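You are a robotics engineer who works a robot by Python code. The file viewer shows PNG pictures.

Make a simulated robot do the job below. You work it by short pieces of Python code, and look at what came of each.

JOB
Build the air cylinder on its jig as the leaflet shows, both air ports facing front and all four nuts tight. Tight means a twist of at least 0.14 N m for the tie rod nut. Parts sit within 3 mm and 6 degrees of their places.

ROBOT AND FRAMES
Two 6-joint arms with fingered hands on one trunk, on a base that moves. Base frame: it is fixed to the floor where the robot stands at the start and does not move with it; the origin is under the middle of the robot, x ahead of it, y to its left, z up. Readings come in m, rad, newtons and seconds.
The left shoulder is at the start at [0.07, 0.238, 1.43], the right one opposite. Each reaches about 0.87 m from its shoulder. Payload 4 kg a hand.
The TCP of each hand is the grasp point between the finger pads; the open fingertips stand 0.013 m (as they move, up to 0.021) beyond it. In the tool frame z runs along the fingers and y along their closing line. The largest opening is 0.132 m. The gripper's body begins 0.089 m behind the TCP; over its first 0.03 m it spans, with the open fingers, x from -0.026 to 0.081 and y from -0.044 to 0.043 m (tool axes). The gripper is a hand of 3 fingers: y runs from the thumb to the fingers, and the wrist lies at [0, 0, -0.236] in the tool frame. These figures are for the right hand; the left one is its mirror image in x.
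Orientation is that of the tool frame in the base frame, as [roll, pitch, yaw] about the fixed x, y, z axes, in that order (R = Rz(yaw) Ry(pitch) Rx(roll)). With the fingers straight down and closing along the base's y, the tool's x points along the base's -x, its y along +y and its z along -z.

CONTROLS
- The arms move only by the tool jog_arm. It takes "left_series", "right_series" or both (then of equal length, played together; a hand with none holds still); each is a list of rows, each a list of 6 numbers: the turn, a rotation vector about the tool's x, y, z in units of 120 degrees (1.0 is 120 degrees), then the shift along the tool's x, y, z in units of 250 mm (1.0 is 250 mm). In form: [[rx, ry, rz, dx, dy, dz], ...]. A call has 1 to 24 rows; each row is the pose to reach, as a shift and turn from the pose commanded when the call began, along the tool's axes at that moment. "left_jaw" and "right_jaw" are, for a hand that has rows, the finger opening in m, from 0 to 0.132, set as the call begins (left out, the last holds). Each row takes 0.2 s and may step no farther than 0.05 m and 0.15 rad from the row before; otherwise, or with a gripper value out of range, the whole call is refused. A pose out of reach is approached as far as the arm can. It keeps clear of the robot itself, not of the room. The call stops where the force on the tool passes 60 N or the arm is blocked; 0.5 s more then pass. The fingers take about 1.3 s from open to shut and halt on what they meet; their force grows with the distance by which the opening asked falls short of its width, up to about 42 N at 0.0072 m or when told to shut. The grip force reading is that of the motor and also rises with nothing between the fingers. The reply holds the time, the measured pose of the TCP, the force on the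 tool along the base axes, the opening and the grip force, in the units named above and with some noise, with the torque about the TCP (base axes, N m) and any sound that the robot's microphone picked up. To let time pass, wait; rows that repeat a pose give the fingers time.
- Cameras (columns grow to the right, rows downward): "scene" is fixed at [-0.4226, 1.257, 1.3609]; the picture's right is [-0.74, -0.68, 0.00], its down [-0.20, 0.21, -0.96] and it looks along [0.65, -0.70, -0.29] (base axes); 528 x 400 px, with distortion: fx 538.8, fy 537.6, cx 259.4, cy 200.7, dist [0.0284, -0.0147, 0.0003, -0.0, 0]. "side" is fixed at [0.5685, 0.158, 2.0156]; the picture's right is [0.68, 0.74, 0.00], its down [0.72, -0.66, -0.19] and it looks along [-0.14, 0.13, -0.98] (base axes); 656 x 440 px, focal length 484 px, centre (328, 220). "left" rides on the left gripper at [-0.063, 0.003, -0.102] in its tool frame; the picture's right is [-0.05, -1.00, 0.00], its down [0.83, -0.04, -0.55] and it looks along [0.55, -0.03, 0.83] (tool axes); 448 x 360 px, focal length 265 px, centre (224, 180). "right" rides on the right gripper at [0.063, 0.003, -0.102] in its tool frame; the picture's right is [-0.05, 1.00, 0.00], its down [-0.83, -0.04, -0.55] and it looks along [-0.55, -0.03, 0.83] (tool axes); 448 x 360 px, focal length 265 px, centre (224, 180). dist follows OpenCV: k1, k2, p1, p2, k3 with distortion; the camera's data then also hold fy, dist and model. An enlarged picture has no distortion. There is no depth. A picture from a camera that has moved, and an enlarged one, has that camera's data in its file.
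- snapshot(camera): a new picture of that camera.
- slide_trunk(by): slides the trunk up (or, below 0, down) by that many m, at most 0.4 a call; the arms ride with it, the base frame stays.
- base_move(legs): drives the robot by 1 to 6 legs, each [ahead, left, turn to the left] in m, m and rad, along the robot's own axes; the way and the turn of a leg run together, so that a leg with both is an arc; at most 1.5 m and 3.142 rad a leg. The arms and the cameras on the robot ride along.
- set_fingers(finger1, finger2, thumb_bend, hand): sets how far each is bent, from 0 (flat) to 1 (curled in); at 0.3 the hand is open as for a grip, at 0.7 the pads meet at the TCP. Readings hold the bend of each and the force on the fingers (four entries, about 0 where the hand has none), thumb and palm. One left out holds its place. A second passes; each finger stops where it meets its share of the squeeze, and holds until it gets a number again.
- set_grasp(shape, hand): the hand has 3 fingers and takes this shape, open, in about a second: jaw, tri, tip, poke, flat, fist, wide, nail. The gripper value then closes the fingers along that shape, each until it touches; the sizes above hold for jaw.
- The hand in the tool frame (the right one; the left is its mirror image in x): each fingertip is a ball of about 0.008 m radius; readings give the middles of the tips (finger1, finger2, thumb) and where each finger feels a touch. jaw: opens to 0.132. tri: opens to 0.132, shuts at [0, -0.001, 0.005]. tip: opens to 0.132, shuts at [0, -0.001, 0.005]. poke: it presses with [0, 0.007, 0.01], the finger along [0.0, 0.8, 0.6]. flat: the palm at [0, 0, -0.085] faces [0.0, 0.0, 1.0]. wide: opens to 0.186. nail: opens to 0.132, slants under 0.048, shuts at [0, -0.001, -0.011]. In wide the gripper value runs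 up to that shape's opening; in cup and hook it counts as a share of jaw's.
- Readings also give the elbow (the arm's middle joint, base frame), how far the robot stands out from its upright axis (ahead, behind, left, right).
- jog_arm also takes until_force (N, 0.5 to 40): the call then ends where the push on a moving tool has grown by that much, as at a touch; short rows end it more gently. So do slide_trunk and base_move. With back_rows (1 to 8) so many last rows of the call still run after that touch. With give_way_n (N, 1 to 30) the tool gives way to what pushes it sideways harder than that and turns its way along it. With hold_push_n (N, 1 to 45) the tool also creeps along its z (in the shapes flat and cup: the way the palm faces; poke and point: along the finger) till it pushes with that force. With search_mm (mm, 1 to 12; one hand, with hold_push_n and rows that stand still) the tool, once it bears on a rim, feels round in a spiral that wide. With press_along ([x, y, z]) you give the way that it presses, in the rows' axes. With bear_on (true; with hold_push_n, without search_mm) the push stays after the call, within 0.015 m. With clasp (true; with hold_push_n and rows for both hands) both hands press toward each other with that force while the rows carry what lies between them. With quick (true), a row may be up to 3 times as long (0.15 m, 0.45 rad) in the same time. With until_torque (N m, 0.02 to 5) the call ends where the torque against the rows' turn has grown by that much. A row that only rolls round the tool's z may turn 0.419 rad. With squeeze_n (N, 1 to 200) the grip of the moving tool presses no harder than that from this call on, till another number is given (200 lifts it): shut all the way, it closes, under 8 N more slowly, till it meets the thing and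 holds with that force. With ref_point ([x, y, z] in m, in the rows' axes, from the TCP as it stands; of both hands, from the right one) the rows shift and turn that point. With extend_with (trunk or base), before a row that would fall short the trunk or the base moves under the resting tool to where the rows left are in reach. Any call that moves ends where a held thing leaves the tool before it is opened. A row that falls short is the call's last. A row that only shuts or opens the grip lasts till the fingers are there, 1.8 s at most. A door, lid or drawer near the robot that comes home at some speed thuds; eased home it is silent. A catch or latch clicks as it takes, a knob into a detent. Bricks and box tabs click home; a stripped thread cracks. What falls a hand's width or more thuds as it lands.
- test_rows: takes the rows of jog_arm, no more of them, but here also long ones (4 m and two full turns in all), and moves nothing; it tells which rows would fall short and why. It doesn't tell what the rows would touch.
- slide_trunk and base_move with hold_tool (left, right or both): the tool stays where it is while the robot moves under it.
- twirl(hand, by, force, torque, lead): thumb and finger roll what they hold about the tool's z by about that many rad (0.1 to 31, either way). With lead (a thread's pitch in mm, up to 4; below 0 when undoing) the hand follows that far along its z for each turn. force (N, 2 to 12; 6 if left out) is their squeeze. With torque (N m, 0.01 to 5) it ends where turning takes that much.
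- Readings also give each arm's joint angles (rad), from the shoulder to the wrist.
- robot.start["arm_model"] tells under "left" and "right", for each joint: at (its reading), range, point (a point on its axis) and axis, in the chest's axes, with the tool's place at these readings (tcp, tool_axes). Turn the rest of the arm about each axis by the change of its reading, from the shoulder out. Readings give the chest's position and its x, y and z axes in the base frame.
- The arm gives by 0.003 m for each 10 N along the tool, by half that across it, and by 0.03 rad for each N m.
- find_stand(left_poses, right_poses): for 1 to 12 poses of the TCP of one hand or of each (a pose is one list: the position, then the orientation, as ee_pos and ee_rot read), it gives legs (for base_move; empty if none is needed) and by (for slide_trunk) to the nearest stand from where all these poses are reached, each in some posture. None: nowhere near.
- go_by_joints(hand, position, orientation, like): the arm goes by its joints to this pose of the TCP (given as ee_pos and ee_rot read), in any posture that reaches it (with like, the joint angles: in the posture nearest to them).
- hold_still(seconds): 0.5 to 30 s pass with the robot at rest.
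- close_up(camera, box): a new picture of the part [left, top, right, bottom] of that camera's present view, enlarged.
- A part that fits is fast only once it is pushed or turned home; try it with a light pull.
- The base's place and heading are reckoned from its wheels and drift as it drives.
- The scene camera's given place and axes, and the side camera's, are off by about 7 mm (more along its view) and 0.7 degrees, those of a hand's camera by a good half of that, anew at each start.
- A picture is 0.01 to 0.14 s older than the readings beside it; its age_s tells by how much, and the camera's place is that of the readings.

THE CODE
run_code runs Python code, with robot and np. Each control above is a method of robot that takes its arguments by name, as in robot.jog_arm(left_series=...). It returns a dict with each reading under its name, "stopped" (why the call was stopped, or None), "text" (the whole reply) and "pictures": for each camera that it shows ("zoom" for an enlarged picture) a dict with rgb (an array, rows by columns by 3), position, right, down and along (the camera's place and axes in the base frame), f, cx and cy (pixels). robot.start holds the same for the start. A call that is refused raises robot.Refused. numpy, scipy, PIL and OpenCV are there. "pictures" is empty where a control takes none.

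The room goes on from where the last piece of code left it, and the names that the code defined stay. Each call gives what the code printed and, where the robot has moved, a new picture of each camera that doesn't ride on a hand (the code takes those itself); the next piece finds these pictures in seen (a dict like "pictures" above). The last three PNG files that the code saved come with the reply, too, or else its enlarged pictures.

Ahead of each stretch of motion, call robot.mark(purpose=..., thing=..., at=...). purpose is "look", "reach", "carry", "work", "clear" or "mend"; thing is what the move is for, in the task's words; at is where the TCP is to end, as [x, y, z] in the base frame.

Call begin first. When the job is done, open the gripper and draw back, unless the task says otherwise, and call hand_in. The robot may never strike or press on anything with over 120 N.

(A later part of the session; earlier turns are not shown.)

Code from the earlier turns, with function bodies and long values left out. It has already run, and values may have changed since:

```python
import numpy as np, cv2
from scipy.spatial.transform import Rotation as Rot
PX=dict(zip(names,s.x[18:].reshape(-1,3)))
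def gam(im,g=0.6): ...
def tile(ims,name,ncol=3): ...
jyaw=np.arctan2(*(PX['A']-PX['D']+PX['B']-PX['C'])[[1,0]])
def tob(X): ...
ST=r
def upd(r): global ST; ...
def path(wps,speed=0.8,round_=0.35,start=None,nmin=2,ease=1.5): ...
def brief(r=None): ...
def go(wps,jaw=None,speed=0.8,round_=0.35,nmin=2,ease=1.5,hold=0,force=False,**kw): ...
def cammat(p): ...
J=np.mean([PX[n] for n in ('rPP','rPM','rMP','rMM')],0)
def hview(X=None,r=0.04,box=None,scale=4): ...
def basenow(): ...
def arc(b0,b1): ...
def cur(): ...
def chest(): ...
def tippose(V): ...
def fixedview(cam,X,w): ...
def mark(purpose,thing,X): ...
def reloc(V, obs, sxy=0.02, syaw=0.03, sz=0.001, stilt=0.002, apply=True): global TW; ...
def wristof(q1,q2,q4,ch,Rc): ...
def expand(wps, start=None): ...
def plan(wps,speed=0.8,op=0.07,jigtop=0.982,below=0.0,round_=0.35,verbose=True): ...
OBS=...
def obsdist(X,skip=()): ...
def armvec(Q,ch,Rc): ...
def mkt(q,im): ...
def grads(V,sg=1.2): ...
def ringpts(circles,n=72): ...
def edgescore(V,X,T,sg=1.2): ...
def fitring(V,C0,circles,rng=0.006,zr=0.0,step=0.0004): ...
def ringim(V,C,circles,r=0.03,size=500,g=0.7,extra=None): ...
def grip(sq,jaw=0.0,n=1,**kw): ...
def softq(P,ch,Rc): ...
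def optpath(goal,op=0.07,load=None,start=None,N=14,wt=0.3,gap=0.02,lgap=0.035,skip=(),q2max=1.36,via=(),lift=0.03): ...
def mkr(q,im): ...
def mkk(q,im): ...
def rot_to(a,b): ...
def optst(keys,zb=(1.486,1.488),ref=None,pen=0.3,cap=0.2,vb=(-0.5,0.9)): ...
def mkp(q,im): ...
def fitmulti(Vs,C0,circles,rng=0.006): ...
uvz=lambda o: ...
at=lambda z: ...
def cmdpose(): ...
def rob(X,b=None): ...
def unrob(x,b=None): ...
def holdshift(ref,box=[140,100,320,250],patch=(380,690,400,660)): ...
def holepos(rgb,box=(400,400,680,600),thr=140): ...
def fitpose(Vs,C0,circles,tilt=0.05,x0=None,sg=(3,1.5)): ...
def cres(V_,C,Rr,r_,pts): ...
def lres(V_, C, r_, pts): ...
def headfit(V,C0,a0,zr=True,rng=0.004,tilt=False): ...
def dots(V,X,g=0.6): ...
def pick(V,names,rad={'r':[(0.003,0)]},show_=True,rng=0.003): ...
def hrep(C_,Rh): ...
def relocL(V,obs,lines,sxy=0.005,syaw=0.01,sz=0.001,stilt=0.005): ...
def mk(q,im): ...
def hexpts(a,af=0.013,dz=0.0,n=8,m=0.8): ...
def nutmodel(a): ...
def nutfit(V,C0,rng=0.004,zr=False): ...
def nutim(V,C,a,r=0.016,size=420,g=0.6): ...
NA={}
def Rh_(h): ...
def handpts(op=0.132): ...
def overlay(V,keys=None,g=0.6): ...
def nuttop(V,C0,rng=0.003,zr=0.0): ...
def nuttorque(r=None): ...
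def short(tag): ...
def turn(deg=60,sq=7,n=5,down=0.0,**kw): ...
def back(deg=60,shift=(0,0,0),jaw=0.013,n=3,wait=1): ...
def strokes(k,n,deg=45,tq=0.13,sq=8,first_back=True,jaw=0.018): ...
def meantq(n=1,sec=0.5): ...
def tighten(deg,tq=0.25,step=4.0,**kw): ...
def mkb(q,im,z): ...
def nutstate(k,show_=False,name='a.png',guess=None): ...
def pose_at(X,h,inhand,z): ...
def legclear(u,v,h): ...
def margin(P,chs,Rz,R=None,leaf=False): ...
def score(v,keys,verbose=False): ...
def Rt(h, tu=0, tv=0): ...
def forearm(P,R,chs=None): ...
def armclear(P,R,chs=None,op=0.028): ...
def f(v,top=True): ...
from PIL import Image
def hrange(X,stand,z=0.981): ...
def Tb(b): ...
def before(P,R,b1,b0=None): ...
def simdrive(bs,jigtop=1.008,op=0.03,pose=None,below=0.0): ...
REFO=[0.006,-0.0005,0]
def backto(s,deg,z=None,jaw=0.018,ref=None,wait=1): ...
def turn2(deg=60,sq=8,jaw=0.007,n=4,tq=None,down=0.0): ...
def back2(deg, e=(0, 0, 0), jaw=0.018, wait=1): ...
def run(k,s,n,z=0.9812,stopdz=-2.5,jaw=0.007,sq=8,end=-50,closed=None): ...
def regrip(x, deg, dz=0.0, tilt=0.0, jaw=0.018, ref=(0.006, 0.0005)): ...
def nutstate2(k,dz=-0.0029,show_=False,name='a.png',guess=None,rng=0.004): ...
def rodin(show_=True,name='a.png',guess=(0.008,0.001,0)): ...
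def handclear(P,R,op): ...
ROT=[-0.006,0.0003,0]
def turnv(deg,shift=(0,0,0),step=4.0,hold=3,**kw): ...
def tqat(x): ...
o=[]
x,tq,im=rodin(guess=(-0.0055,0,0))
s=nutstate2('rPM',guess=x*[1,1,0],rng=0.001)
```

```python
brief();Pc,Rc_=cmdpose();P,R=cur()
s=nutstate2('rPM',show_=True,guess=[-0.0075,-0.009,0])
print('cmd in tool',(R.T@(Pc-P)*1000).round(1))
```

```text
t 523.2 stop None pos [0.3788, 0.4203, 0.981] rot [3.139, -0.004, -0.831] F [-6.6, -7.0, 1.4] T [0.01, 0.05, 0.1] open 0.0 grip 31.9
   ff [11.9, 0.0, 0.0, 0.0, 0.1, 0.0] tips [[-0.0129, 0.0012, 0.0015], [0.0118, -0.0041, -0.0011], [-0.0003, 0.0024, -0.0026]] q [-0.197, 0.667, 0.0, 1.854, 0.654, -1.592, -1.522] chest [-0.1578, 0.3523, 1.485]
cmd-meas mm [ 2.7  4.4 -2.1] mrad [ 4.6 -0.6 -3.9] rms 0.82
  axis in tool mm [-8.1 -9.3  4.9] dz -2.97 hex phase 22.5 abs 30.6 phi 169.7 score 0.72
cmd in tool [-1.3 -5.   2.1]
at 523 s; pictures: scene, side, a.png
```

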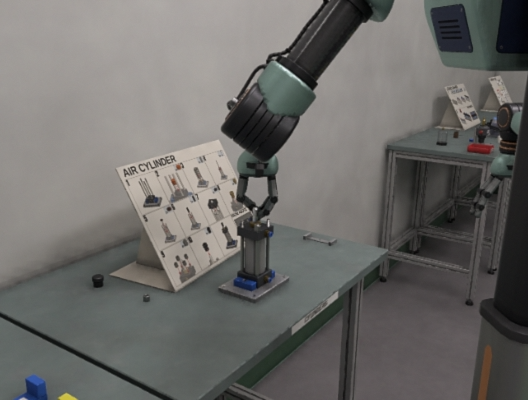

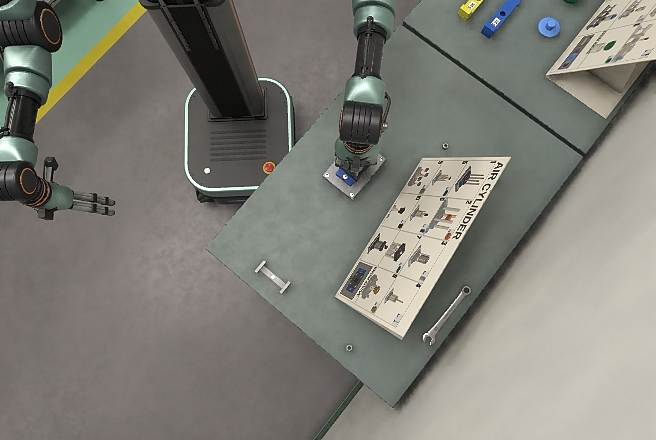

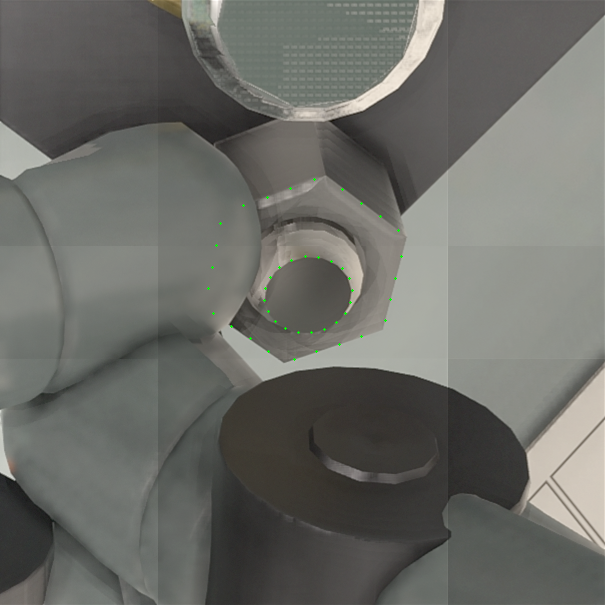

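```python
P,R=cur();mark('clear','second nut',P+[0,0,0.04])
rows=[[0,0,0,*(np.array(v)/250)] for v in ((2.5,6,-2.5),(5,8,-10),(6,8,-24),(6,8,-34))]
upd(robot.jog_arm(left_series=[[float(a) for a in r_] for r_ in rows],squeeze_n=10));brief()
P,R=cur()
s=nutstate2('rPM',show_=True,guess=R.T@(PX['rPM']-P)*[1,1,0])
ABS={'rPM':s['a']}
OBS['nutPM']=OBS['nutMP'].copy() if hasattr(OBS['nutMP'],'copy') else OBS['nutMP'];print(OBS['nutMP'],OBS['rPM'],OBS['nut2'])
h2=np.degrees(NA['nut2']-jyaw)%60-270;print(h2)
for hh in (h2,h2+60,h2+120): print(hh,armclear(*pose_at(PX['nut2'],hh,(0,0.003),0.8353)))
```

```text
t 524.0 stop stopped in row 3 (left hand): the held thing left the tool; the commanded pose is now the measured one pos [0.3771, 0.4149, 0.9861] rot [-3.138, -0.003, -0.833] F [-0.2, -2.9, 8.1] T [0.09, 0.05, -0.01] open 0.0 grip 5.6
   ff [0.1, 0.0, 0.0, 0.0, 0.0, 0.0] tips [[-0.0119, -0.0039, 0.0011], [0.0119, -0.004, 0.0016], [-0.0007, -0.0003, -0.0001]] q [-0.188, 0.654, 0.0, 1.869, 0.639, -1.618, -1.517] chest [-0.1572, 0.3547, 1.4855]
   >> left joints allow a turn about the tool's z of: [1.396, -4.538] | stopped in row 3 (left hand): the held thing left the tool; the commanded pose is now the measured one
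  axis in tool mm [-10.1 -12.   10.1] dz -3.04 hex phase 21.0 abs 28.9 phi 169.6 score 0.47
(array([0.32436698, 0.45808892]), 0.0075, 0.978) (array([0.37093081, 0.42359254]), 0.004, 0.981) (array([0.46461618, 0.65251239]), 0.008, 0.834)
-230.80387458575066
-230.80387458575066 {'q': [0.04, 0.77, 0.0, 0.66, 0.97, -0.99, -2.34], 'ok': True, 'leafH': 0.0182, 'leafA': 0.0665, 'wall': 0.2556}
-170.80387458575066 {'q': [0.02, 0.77, 0.0, 0.68, 0.98, -0.99, -1.28], 'ok': True, 'leafH': -0.0028, 'leafA': 0.0692, 'wall': 0.2621}
-110.80387458575066 {'q': [0.0, 0.77, 0.0, 0.71, 0.98, -1.0, -0.21], 'ok': True, 'leafH': 0.0204, 'leafA': 0.0702, 'wall': 0.2478}
at 524 s; pictures: scene, side, a.png
```

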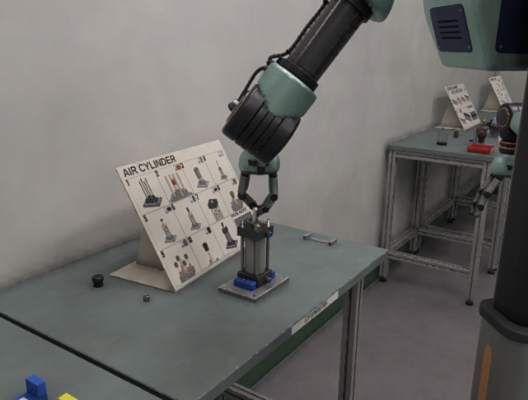

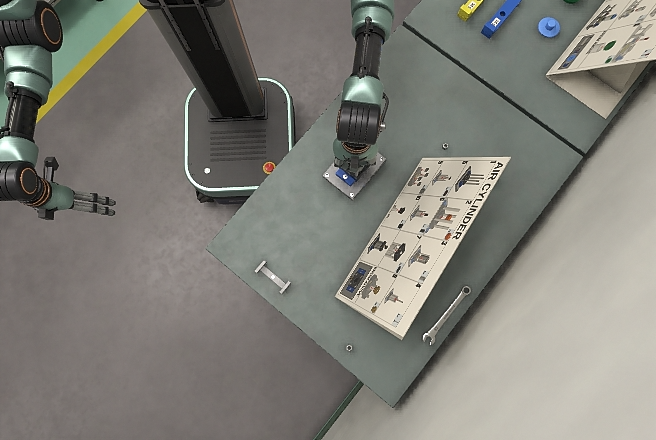

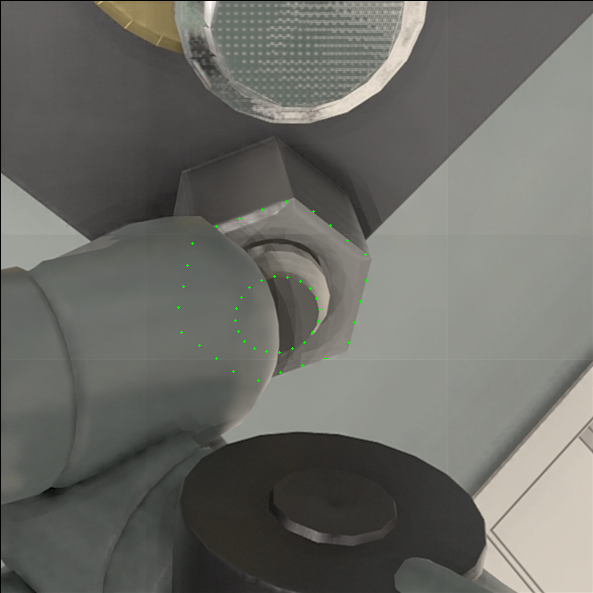

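```python
P,R=cur()
r=go([(P+[0,0,0.03]+R@[0.003,0,0],R)],speed=0.6,ease=0.8)
OBS['nutPM']=(PX['rPM'][:2].copy(),0.0075,0.978)
Pg,Rg=pose_at(PX['nut2'],h2,(0,0.003),0.8353)
mark('reach','third nut',Pg)
wps=optpath((Pg+[0,0,0.03],Rg),op=0.028,gap=0.02,lgap=0.03)
```

```text
t 524.9 stop None pos [0.3794, 0.4157, 1.0132] rot [-3.139, 0.0, -0.83] F [-0.4, 1.1, -0.9] T [-0.03, 0.0, 0.0] open 0.0 grip 10.1
   ff [0.0, 0.0, 0.1, 0.0, 0.1, 0.1] tips [[-0.0122, -0.001, 0.0037], [0.0114, -0.0032, 0.0015], [0.0001, 0.0006, 0.001]] q [-0.178, 0.714, 0.0, 1.929, 0.702, -1.665, -1.463] chest [-0.1569, 0.3534, 1.4856]
   >> left joints allow a turn about the tool's z of: [1.396, -4.363]
opt: leaf 0.024 obs [0.022 0.02  0.02  0.02  0.024 0.021 0.024 0.028 0.037 0.046 0.061 0.072 0.055 0.043 0.031 0.022] q2max 0.9 q6max 1.67 tiltmax 8.0
  uvz [[0.172, 0.357, 1.013], [0.203, 0.374, 1.014], [0.228, 0.398, 1.001], [0.244, 0.432, 0.979], [0.254, 0.474, 0.954], [0.262, 0.52, 0.929], [0.273, 0.561, 0.903], [0.29, 0.587, 0.878]]
at 525 s; pictures: scene, side
```

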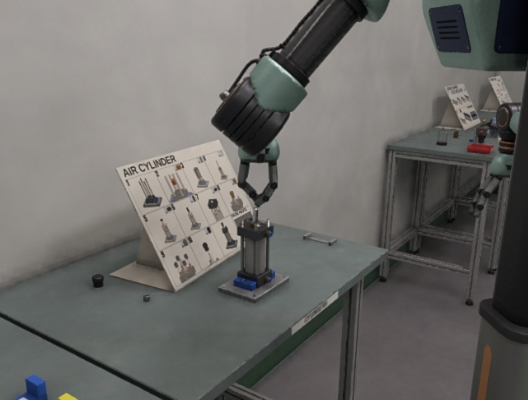

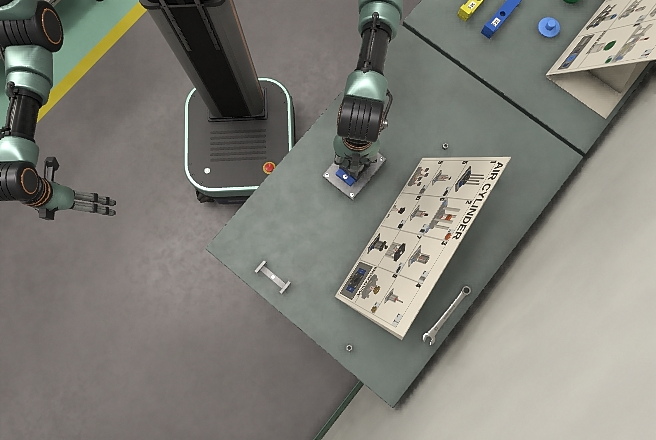

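```python
r=go(wps,jaw=0.028,speed=0.7)
V=hview(PX['nut2'],0.03,scale=5)
C,a,sc=nutfit(V,PX['nut2'],rng=0.006);print(tob(C),tob(PX['nut2']),np.degrees(a-jyaw)%60,sc)
P,R=cur();print(tob(P),armclear(P,R),'nut in tool',(R.T@(C-P)*1000).round(1))
p1=fixedview('scene',np.r_[J[:2],0.975],22)
tile([nutim(V,C,a,r=0.026,size=560),cv2.resize(gam(p1['rgb'],0.7),(700,700),interpolation=cv2.INTER_CUBIC)],'a.png')
```

```text
t 530.0 stop None pos [0.4773, 0.6623, 0.8637] rot [3.135, 0.005, -0.763] F [0.8, -0.9, -0.2] T [-0.02, -0.01, 0.02] open 0.027 grip 0.1
   ff [0.0, 0.1, 0.1, 0.0, 0.0, 0.0] tips [[-0.0122, 0.0222, 0.0051], [0.0122, 0.0227, 0.0045], [0.0001, -0.0236, 0.004]] q [-0.113, 0.85, 0.0, 0.887, 1.045, -1.049, -2.208] chest [-0.1546, 0.355, 1.4858]
   >> left joints allow a turn about the tool's z of: [0.698, -5.236]
[0.2995455  0.58711151 0.83339836] [0.29884384 0.58744526 0.83339836] 37.578248827128 0.8717054883803615
[0.30057358 0.58946058 0.8637    ] {'q': [-0.1, 0.84, 0.0, 0.87, 1.04, -1.05, -2.22], 'ok': True, 'leafH': 0.0237, 'leafA': 0.0777, 'wall': 0.2557} nut in tool [ 1.3  2.1 30.3]
at 530 s; pictures: scene, side, a.png
```

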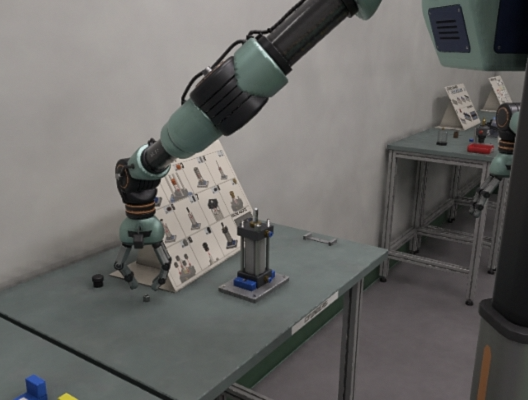

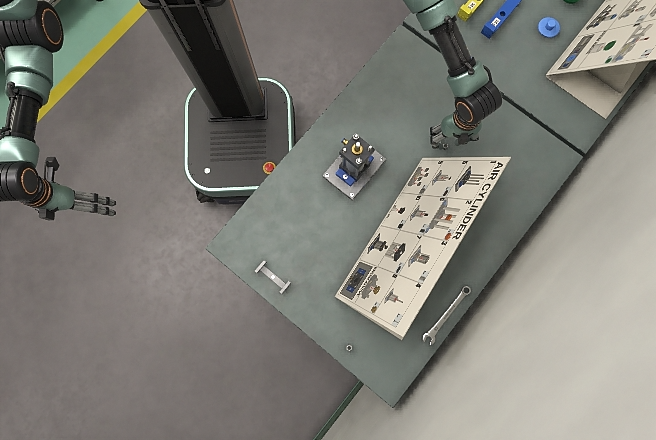

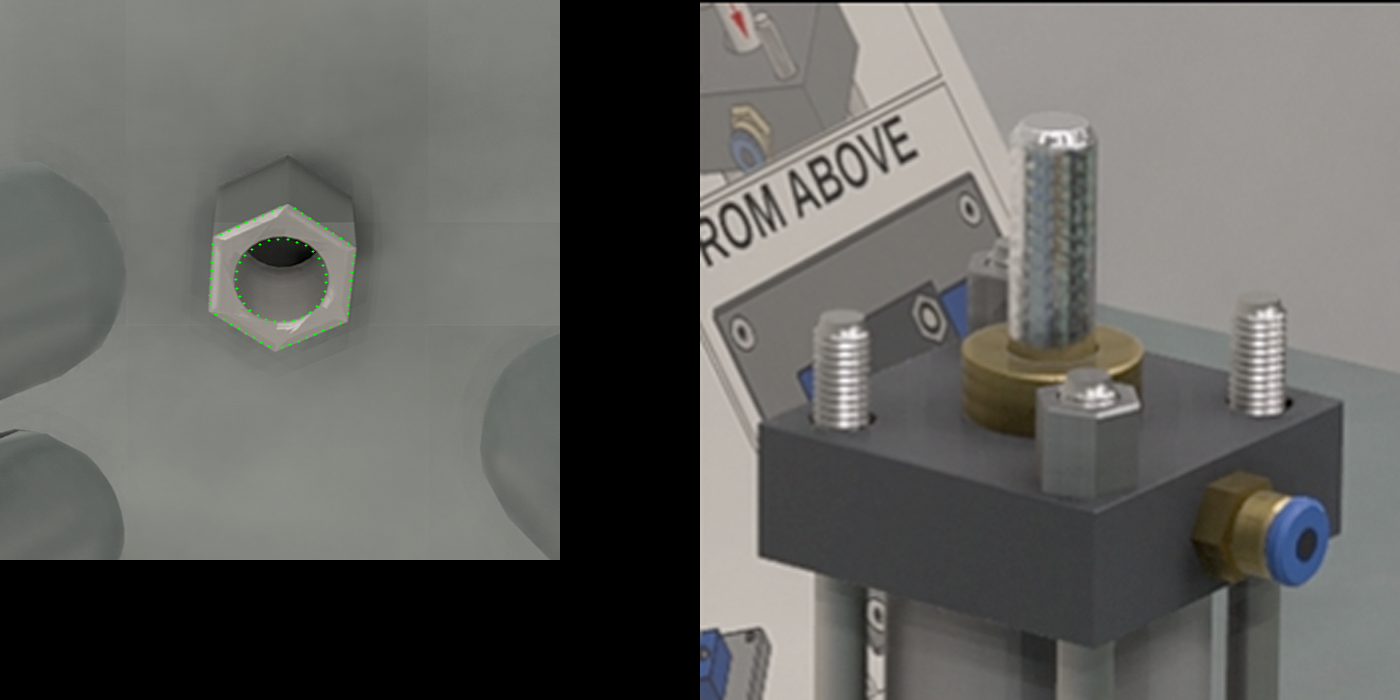

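```python
PX['nut2']=C.copy();NA['nut2']=a;h2=np.degrees(a-jyaw)%60-270+0.5
Pg,Rg=pose_at(C,h2,(0,0.003),0.8348)
r=go([(Pg+[0,0,0.012],Rg),(Pg,Rg)],speed=0.25,round_=0.05,until_force=3)
P,R=cur();V=hview(C,0.026,scale=5);C,a,sc=nutfit(V,C,rng=0.004);xn=R.T@(C-P);print(tob(P),'nut in tool',(xn*1000).round(1),sc)
if not r['stopped'] and abs(P[2]-0.835)<0.002 and abs(xn[0])<0.002 and abs(xn[1]-0.003)<0.0025:
    r=grip(6)
V=hview(C,0.026,scale=5)
C2,a2,sc=nutfit(V,C,rng=0.004);P,R=cur();print('nut in tool',(R.T@(C2-P)*1000).round(1),sc)
tile([nutim(V,C2,a2,r=0.024,size=560)],'a.png')
```

```text
t 532.1 stop stopped in row 4 (left hand): the force on the tool changed by as much as was asked; the commanded pose now lies on the row's line, as far along as the tool got pos [0.48, 0.6607, 0.8342] rot [-3.135, -0.003, -0.776] F [-0.2, 0.3, 2.5] T [0.03, -0.02, 0.01] open 0.0273 grip 0.1
   ff [0.5, 0.1, 0.0, 0.0, 0.5, 0.0] tips [[-0.0122, 0.0222, 0.0051], [0.0122, 0.0227, 0.0045], [0.0001, -0.0236, 0.004]] q [0.012, 0.773, 0.0, 0.695, 0.979, -0.988, -2.334] chest [-0.1547, 0.3553, 1.4854]
   >> left joints allow a turn about the tool's z of: [0.524, -5.236] | stopped in row 4 (left hand): the force on the tool changed by as much as was asked; the commanded pose now lies on the row's line, as far along as the tool got
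[0.3030482  0.58753024 0.8342    ] nut in tool [-1.4  4.2  0.8] 0.8003655787433553
nut in tool [-1.4  4.2  0.8] 0.793862399147876
at 532 s; pictures: scene, side, a.png
```

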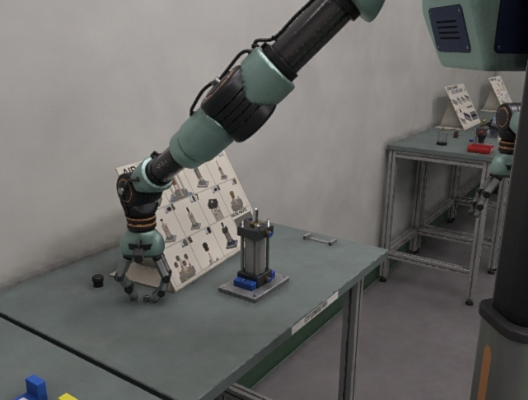

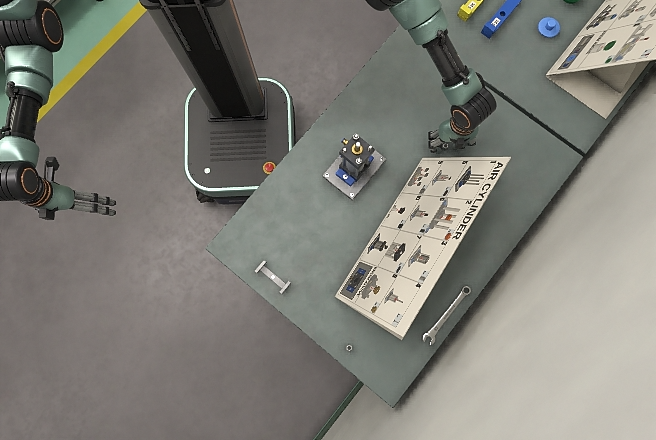

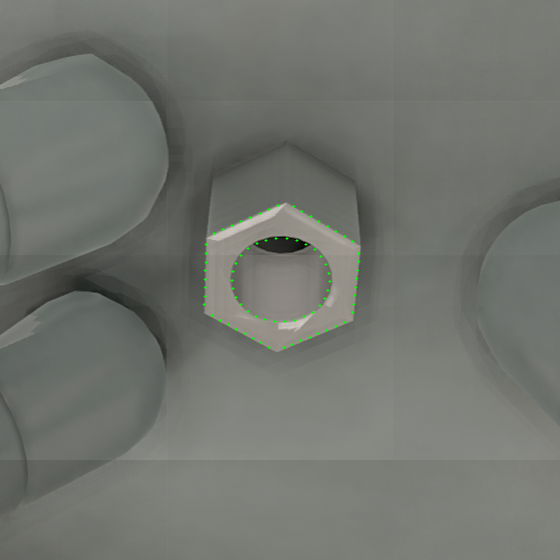

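```python
upd(robot.jog_arm(left_series=[[0,0,0,-0.001/0.25,0.0005/0.25,-0.0007/0.25]]+[[0,0,0,-0.001/0.25,0.0005/0.25,-0.0007/0.25]]*4,left_jaw=0.0,squeeze_n=6));brief()
V=hview(C,0.026,scale=5)
C2,a2,sc=nutfit(V,C,rng=0.004);P,R=cur();print('nut in tool',(R.T@(C2-P)*1000).round(1),sc)
tile([nutim(V,C2,a2,r=0.024,size=560)],'a.png')
```

```text
t 533.6 stop None pos [0.4787, 0.6633, 0.8358] rot [-3.135, -0.003, -0.776] F [-0.2, 0.5, 0.3] T [-0.04, -0.02, -0.01] open 0.0029 grip 3.9
   ff [1.2, 0.3, 0.0, 0.1, 0.9, 0.0] tips [[-0.0128, 0.0081, 0.0061], [0.012, 0.0096, 0.0055], [-0.0004, -0.0131, 0.0044]] q [-0.003, 0.78, 0.0, 0.714, 0.986, -0.991, -2.323] chest [-0.1545, 0.3553, 1.4854]
   >> left joints allow a turn about the tool's z of: [0.524, -5.236]
nut in tool [0.4 1.8 2.4] 0.5575537367125706
at 534 s; pictures: scene, side, a.png
```

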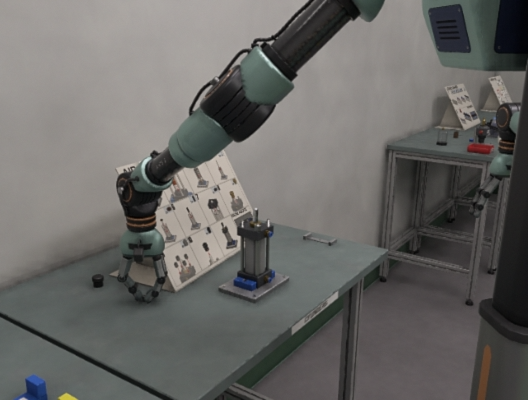

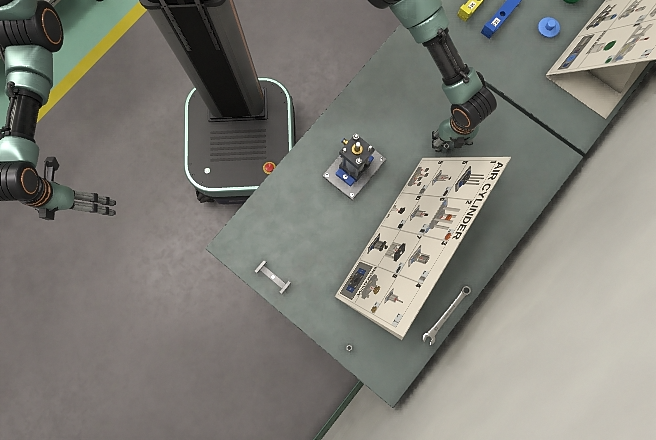

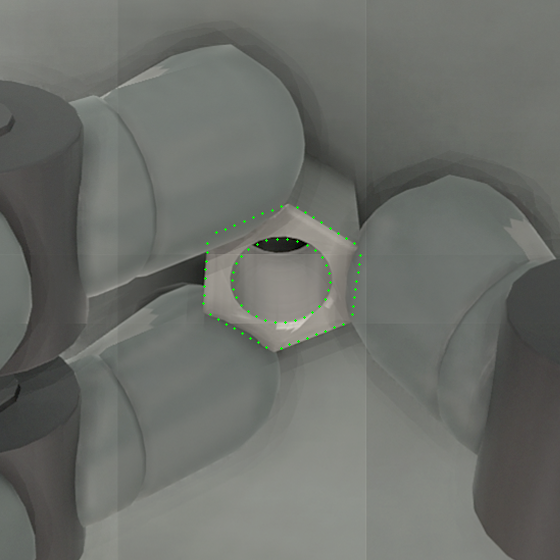

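```python
r=grip(6)
V=hview(C,0.026,scale=5)
C2,a2,sc=nutfit(V,C,rng=0.004);P,R=cur();print('nut in tool',(R.T@(C2-P)*1000).round(1),sc)
tile([nutim(V,C2,a2,r=0.024,size=560)],'a.png')
OBS.pop('nut2',None)
print(hrange(PX['rMM'],np.r_[basenow(),1.486]))
for ph_ in range(185,240,5): print(ph_,handclear(*pose_at(PX['rMM'],-135+ph_,(0,0.004),0.9835),0.001))
```

```text
t 534.2 stop None pos [0.4789, 0.6636, 0.8356] rot [-3.135, -0.003, -0.776] F [-0.3, 0.2, -0.3] T [0.0, -0.01, -0.02] open 0.0022 grip 4.6
   ff [2.3, 2.8, 0.0, 0.1, 4.2, 0.0] tips [[-0.0117, 0.0079, 0.0047], [0.0121, 0.0087, 0.0057], [0.0003, -0.0115, 0.0042]] q [-0.003, 0.78, 0.0, 0.714, 0.986, -0.991, -2.325] chest [-0.1543, 0.3555, 1.4854]
   >> left joints allow a turn about the tool's z of: [0.524, -5.236]
nut in tool [1.  3.2 2.2] 0.4324518090689797
(-324, 20, [-0.33, 0.67, 0.0, 1.98, 0.63, -1.58, 0.04])
185 [ 0.0039 -0.0018 -0.003   0.0091  0.0308  0.0137]
190 [ 0.0048 -0.001  -0.003   0.0095  0.0315  0.0122]
195 [ 0.0057 -0.0001 -0.003   0.0101  0.0323  0.0107]
200 [ 0.0067  0.0008 -0.003   0.0108  0.0331  0.0094]
205 [ 0.0078  0.0018 -0.003   0.0118  0.0341  0.0083]
210 [ 0.0089  0.0029 -0.003   0.012   0.0351  0.0073]
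215 [ 0.0095  0.0035 -0.003   0.0123  0.0338  0.0067]
220 [ 0.0079  0.0024 -0.003   0.0127  0.0321  0.0062]
225 [ 0.0061  0.0014 -0.003   0.0133  0.0299  0.0061]
230 [ 0.0039  0.0004 -0.003   0.0139  0.0278  0.0062]
235 [ 0.0016 -0.0005 -0.003   0.0147  0.0258  0.0066]
at 534 s; pictures: scene, side, a.png
```

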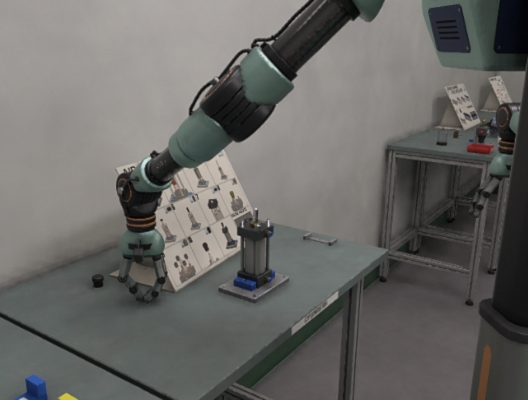

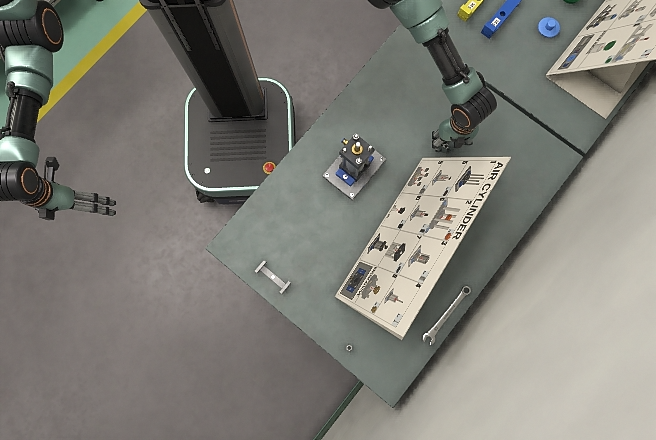

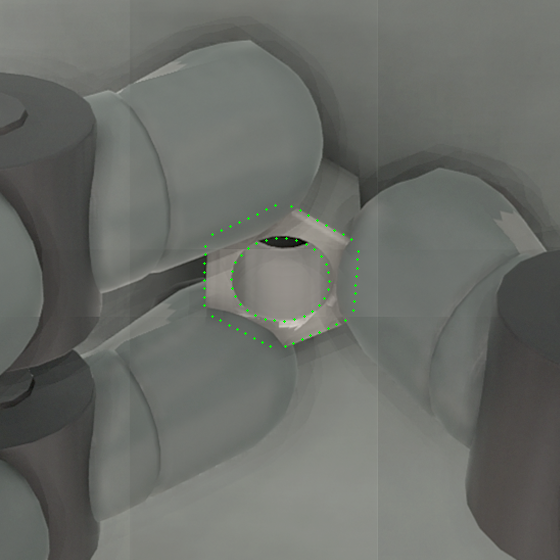

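```python
upd(robot.hold_still(seconds=0.5));short('grip')
hM=-273
Pg,Rg=pose_at(PX['rMM'],hM,(0,0.0038),1.003)
mark('carry','third nut',np.r_[Pg[:2],0.984])
P,R=cur();st=(P+[0,0,0.02],R)
wps=optpath((Pg+[0,0,0.012],Rg),op=0.004,load=np.array([[0,0.004,0.007,0.008]]),start=st,gap=0.02,lgap=0.03)
wps=[st]+wps+[(Pg,Rg)]
print(np.array([handclear(*p_,0.002)[:1] for p_ in path(wps,0.6,0.35)]).T)
```

```text
grip t 534.7 pos [0.4788, 0.6635, 0.8355] yaw -0.776 F [-0.9, 0.3, -0.6] Tz -0.002 open 0.0022 ff [2.2, 2.8, 0.1, 0.0, 4.3]  
opt: leaf 0.025 obs [0.018 0.038 0.057 0.076 0.079 0.061 0.046 0.034 0.028 0.027 0.023 0.02  0.022 0.02  0.015 0.008] q2max 0.95 q6max 1.73 tiltmax 9.0
  uvz [[0.302, 0.59, 0.855], [0.277, 0.57, 0.894], [0.257, 0.529, 0.932], [0.239, 0.481, 0.968], [0.218, 0.435, 1.002], [0.193, 0.399, 1.03], [0.167, 0.378, 1.042], [0.145, 0.371, 1.03]]
[[0.1846 0.1758 0.1595 0.1399 0.119  0.0977 0.0762 0.0566 0.043  0.0317 0.0251 0.0188 0.0184 0.013  0.0076 0.0072]]
at 535 s; pictures: scene, side
```

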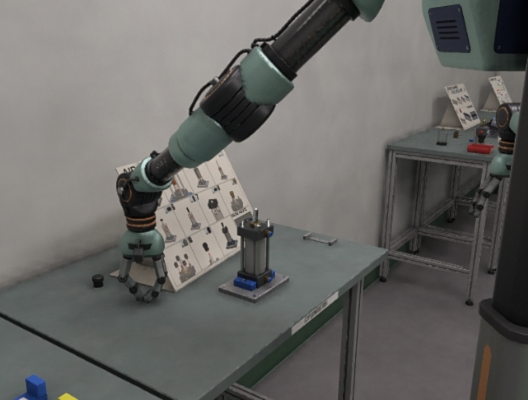

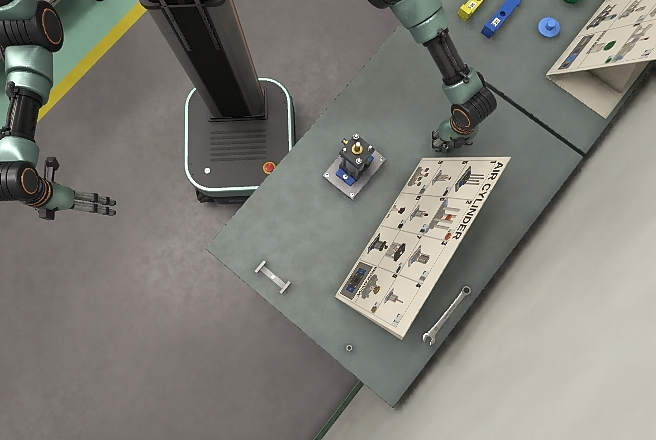

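```python
r=go(wps,jaw=0.0,speed=0.55,ease=2.2,round_=0.25,squeeze_n=7)
P,R=cur();print('rod in tool',(R.T@(PX['rMM']-P)*1000).round(1))
V=hview(box=[60,0,400,260],scale=4)
Image.fromarray(overlay(V,('rMM','rMP','rPP','rPM','A','B','C','D','E','F','rodtop','cMM','cMP','cPP','cPM'))).save('a.png')
```

```text
t 538.7 stop None pos [0.3429, 0.4257, 1.0033] rot [3.139, -0.01, -1.495] F [-0.6, -0.3, 0.0] T [-0.02, -0.01, 0.0] open 0.0021 grip 6.9
   ff [3.5, 4.7, 0.0, 0.0, 5.8, 0.0] tips [[-0.0119, 0.0065, 0.0055], [0.0126, 0.0079, 0.0055], [0.0002, -0.0102, 0.0047]] q [-0.318, 0.759, 0.0, 2.032, 0.719, -1.59, -2.049] chest [-0.1546, 0.3549, 1.4854]
   >> left joints allow a turn about the tool's z of: [0.873, -5.061]
rod in tool [-1.9  4.2 22.4]
at 539 s; pictures: scene, side, a.png
```

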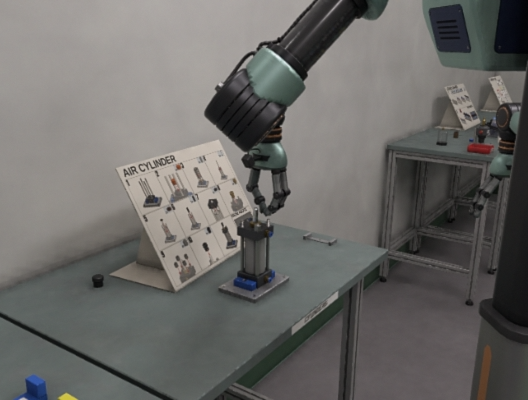

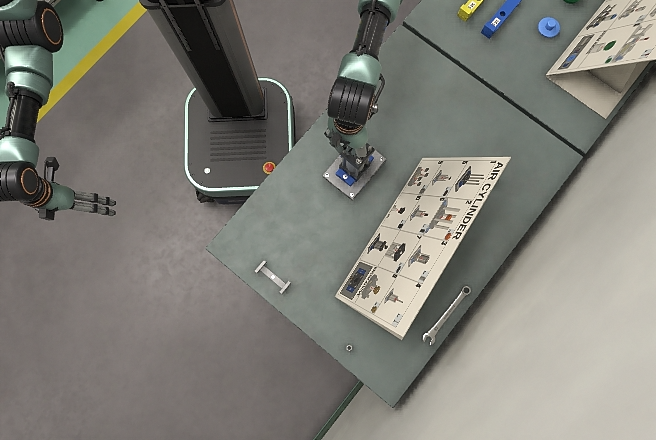

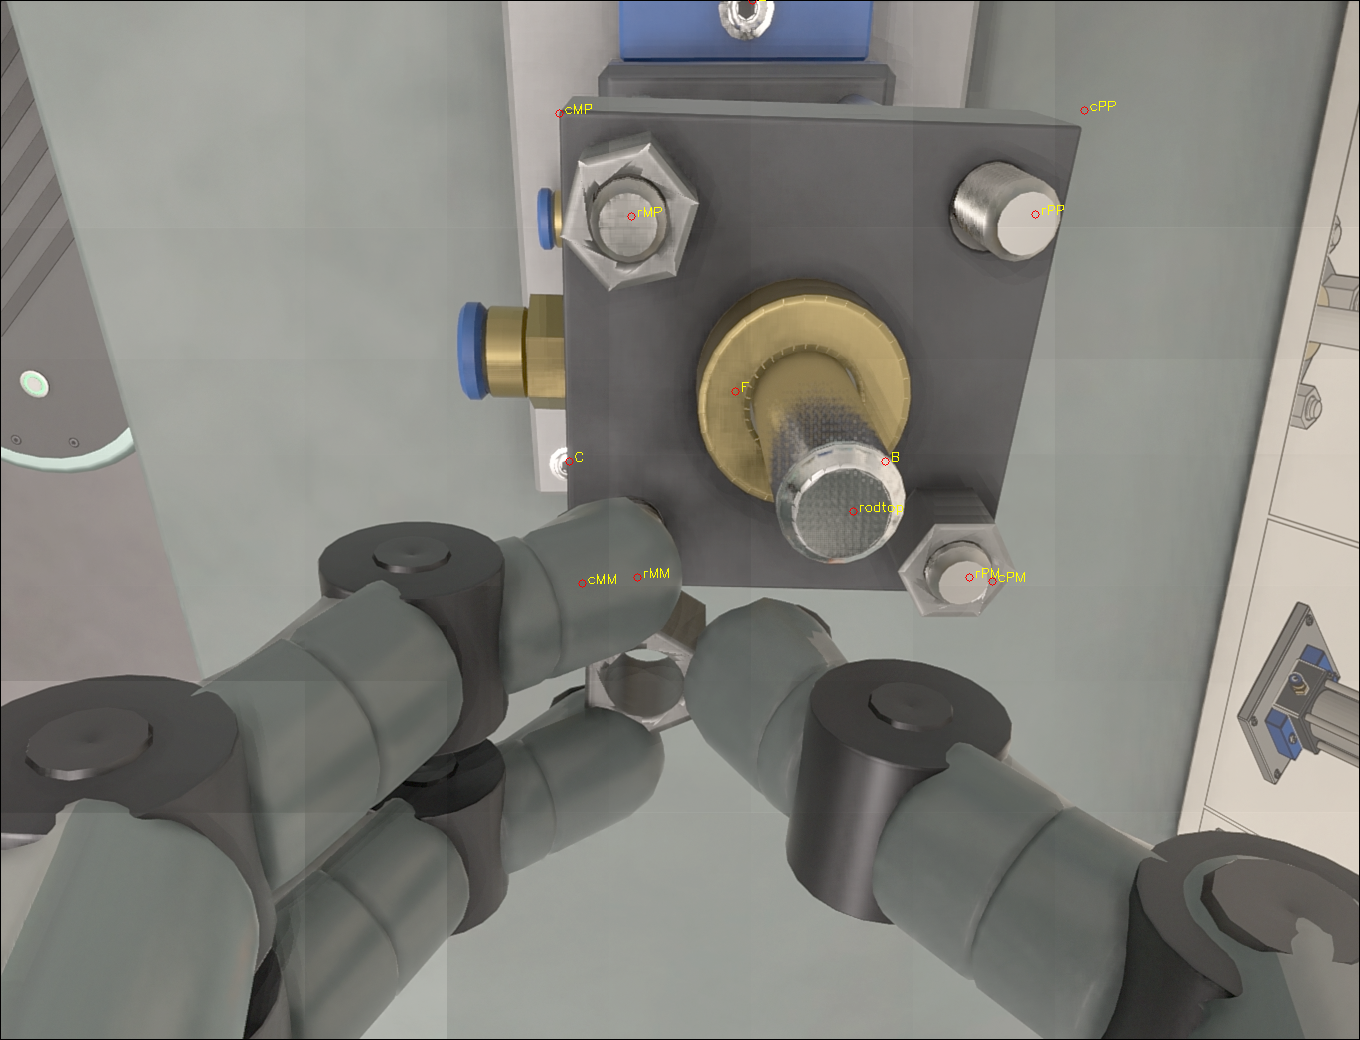

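```python
def fixrod(V,names,k,extra=(),rng=0.003,apply=True):
    obs=pick(V,names,rng=rng)+list(extra);P,R=cur()
    Vc=reloc(V,obs,sz=0.002,stilt=0.004,syaw=0.04,apply=apply)
    M=cammat(V)@cammat(Vc).T;X=V['position']+M@(PX[k]-Vc['position']);up=M@[0,0,1.0]
    x=R.T@(X-P);print('rod top in tool',(x*1000).round(1),'rod axis in tool',(R.T@up).round(4));return x
xr=fixrod(V,['rMP','rPP','rPM'],'rMM',extra=[('E',746,8),('C',565,463)])
P,R=cur();Vn=hview(P+R@[0,0.004,0.004],0.02,scale=6)
Cn,an,sc=nutfit(Vn,P+R@[-0.0003,0.0038,0.0015],rng=0.002);print('nut in tool',(R.T@(Cn-P)*1000).round(1),sc)
im=dots(Vn,np.r_[Cn+nutmodel(an)[0],Cn+ringpts([(0.0042,-0.0113)],40)[0],Cn+hexpts(an,0.013,-0.0112)[0]],0.6)
Image.fromarray(im).resize((900,900),Image.BICUBIC).save('a.png')
```

```text
reloc [0.0004, 0.0009, 0.0004, 0.002, -0.0039, 0.0024] sd [0.0002, 0.0001, 0.0004, 0.0015, 0.0017, 0.0027] res [[0.1, 0.7], [-0.0, -0.4], [-0.9, -0.3], [1.3, -1.2], [-0.2, 1.4]]
rod top in tool [-1.   4.7 22.9] rod axis in tool [ 0.0084 -0.0014 -1.    ]
nut in tool [0.7 3.  1.5] 0.4203867093509209
at 539 s; pictures: c.png, a.png
```

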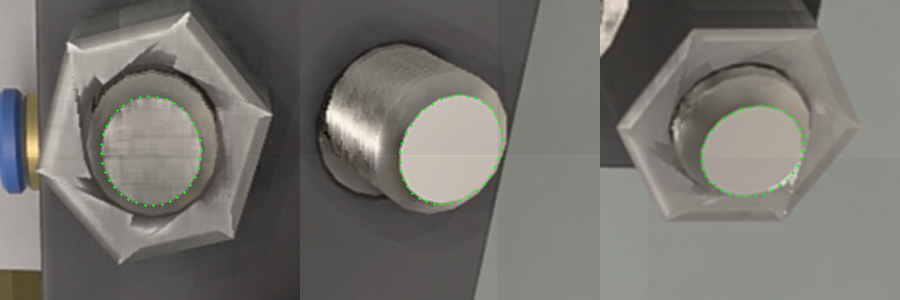

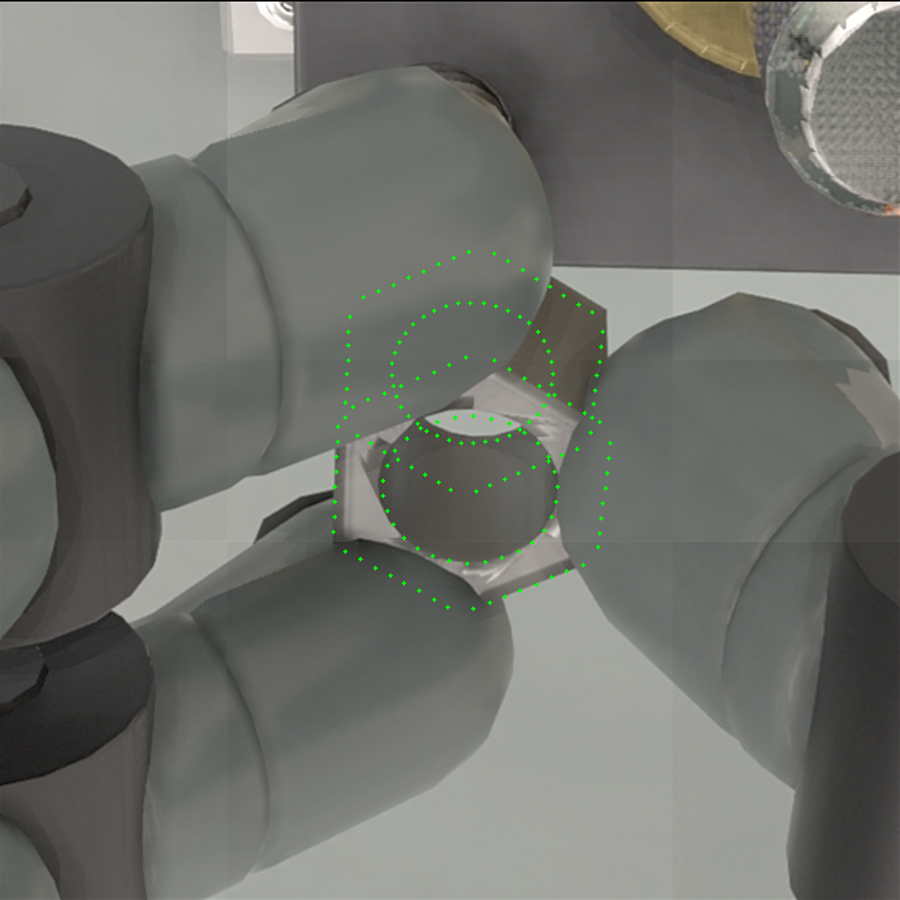

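```python
P,R=cur();Cr=P+R@xr
Pg,Rg=pose_at(Cr,hM,(0.0002,0.0029),0.998)
r=go([(Pg,Rg),(np.r_[Pg[:2],0.982],Rg)],speed=0.06,round_=0.03,until_force=2.5)
P,R=cur();print('rod in tool',(R.T@(Cr-P)*1000).round(1),P)
REF=[0.0,0.003,0]
s=nutstate('rMM',True)
```

```text
t 541.0 stop None pos [0.3422, 0.4265, 0.9827] rot [3.141, 0.011, -1.494] F [1.6, 0.0, 0.5] T [-0.01, 0.03, -0.02] open 0.002 grip 6.7
   ff [3.3, 4.8, 0.0, 0.0, 7.1, 0.0] tips [[-0.0122, 0.0077, 0.0046], [0.0126, 0.0079, 0.0055], [-0.0002, -0.0101, 0.0041]] q [-0.309, 0.675, 0.0, 1.986, 0.632, -1.599, -2.105] chest [-0.1544, 0.3549, 1.4854]
   >> left joints allow a turn about the tool's z of: [0.873, -5.061]
rod in tool [0.1 4.1 2.3] [0.33438991 0.41812234 0.9827    ]
  axis in tool mm [0.3 2.8 1.7] nut top-rod top 0.72 hex phase -0.2 abs 57.0 phi -138.0 scores 1.0 0.63
at 541 s; pictures: scene, side, a.png
```

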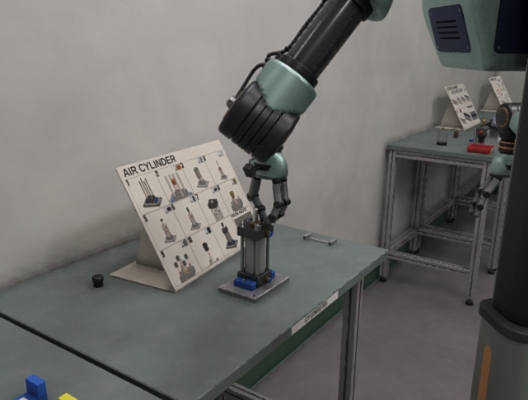

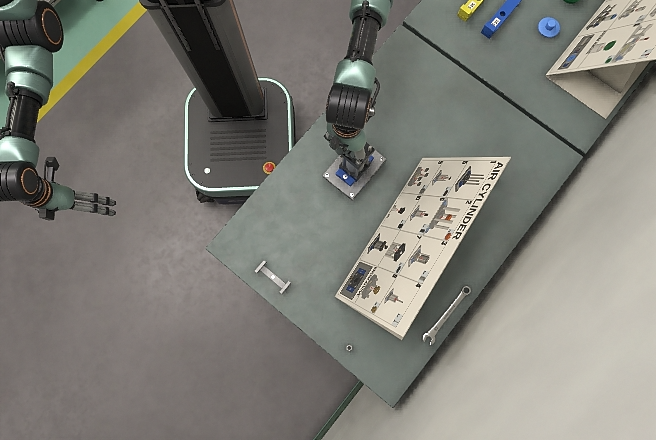

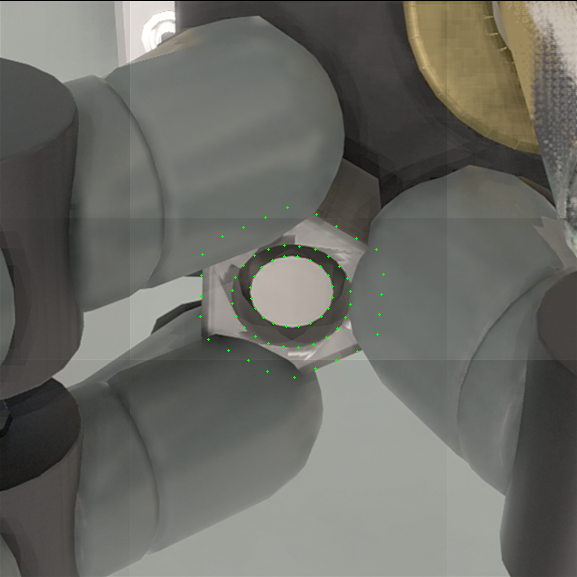

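```python
mark('work','third nut: run it down',np.r_[PX['rMM'][:2],0.980])
def jog(rowsf,n,**kw):
    for m in (n,n+1,n+2,n+4):
        try: return upd(robot.jog_arm(left_series=rowsf(m),**kw))
        except robot.Refused as e: err=e
    raise err
def turn2(deg=60,sq=8,jaw=0.005,n=4,down=0.0):
    jog(lambda n:[[0,0,0,0,0,0]]+[[0,0,deg/120*k/n,0,0,down*k/n/0.25] for k in range(1,n+1)],n,left_jaw=jaw,squeeze_n=sq,ref_point=ROT);short(' turn')
def back2(deg,e=(0,0,0),jaw=0.018,wait=1):
    sh=Rot.from_rotvec([0,0,-np.radians(deg)]).apply(np.array(e,float))
    n=max(2,int(np.ceil(np.radians(abs(deg))/0.145))) if np.any(sh) else max(1,int(np.ceil(abs(deg)/16.5)))
    jog(lambda n:[[0,0,0,0,0,0]]*wait+[[0,0,-deg/120*k/n,*map(float,sh*k/n/0.25)] for k in range(1,n+1)],n,left_jaw=jaw,ref_point=ROT);short(' back')
def firstturn(k,d=25,z=0.9812):
    global REF,ROT,REFO
    REF=[0.0,0.003,0]
    rows=[[0,0,d/120*i/4,0,0,0.0008*min(1,i/2)/0.25] for i in range(1,5)]
    upd(robot.jog_arm(left_series=rows,ref_point=[-0.0015,0.003,0]));short(' turn')
    s=nutstate(k);ims=[s['im']]
    REFO=[-0.0055,0.0,0]
    backto(s,27+s['ph']-2,z=z,ref=REFO)
    REF=REFO;ROT=[-0.007,-0.0003,0]
    s=nutstate(k);ims.append(s['im']);tile(ims,'a.png');return s
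s=firstturn('rMM')
```

```text
turn t 542.2 pos [0.3417, 0.4251, 0.9844] yaw -1.935 F [1.0, -0.8, 1.3] Tz -0.011 open 0.002 ff [3.6, 5.7, 0.0, 0.1, 7.2]  
  axis in tool mm [1.3 2.8 3.4] nut top-rod top 0.55 hex phase 2.2 abs 34.2 phi -163.3 scores 1.0 0.62
 back t 544.5 pos [0.3377, 0.421, 0.979] yaw -1.455 F [0.6, -0.2, -0.5] Tz -0.001 open 0.0183 ff [0.0, 0.1, 0.0, 0.0, 0.0]  
  axis in tool mm [-5.3 -1.4 -2. ] nut top-rod top 0.75 hex phase 1.9 abs 34.4 phi -135.8 scores 1.0 0.92
at 545 s; pictures: scene, side, a.png
```

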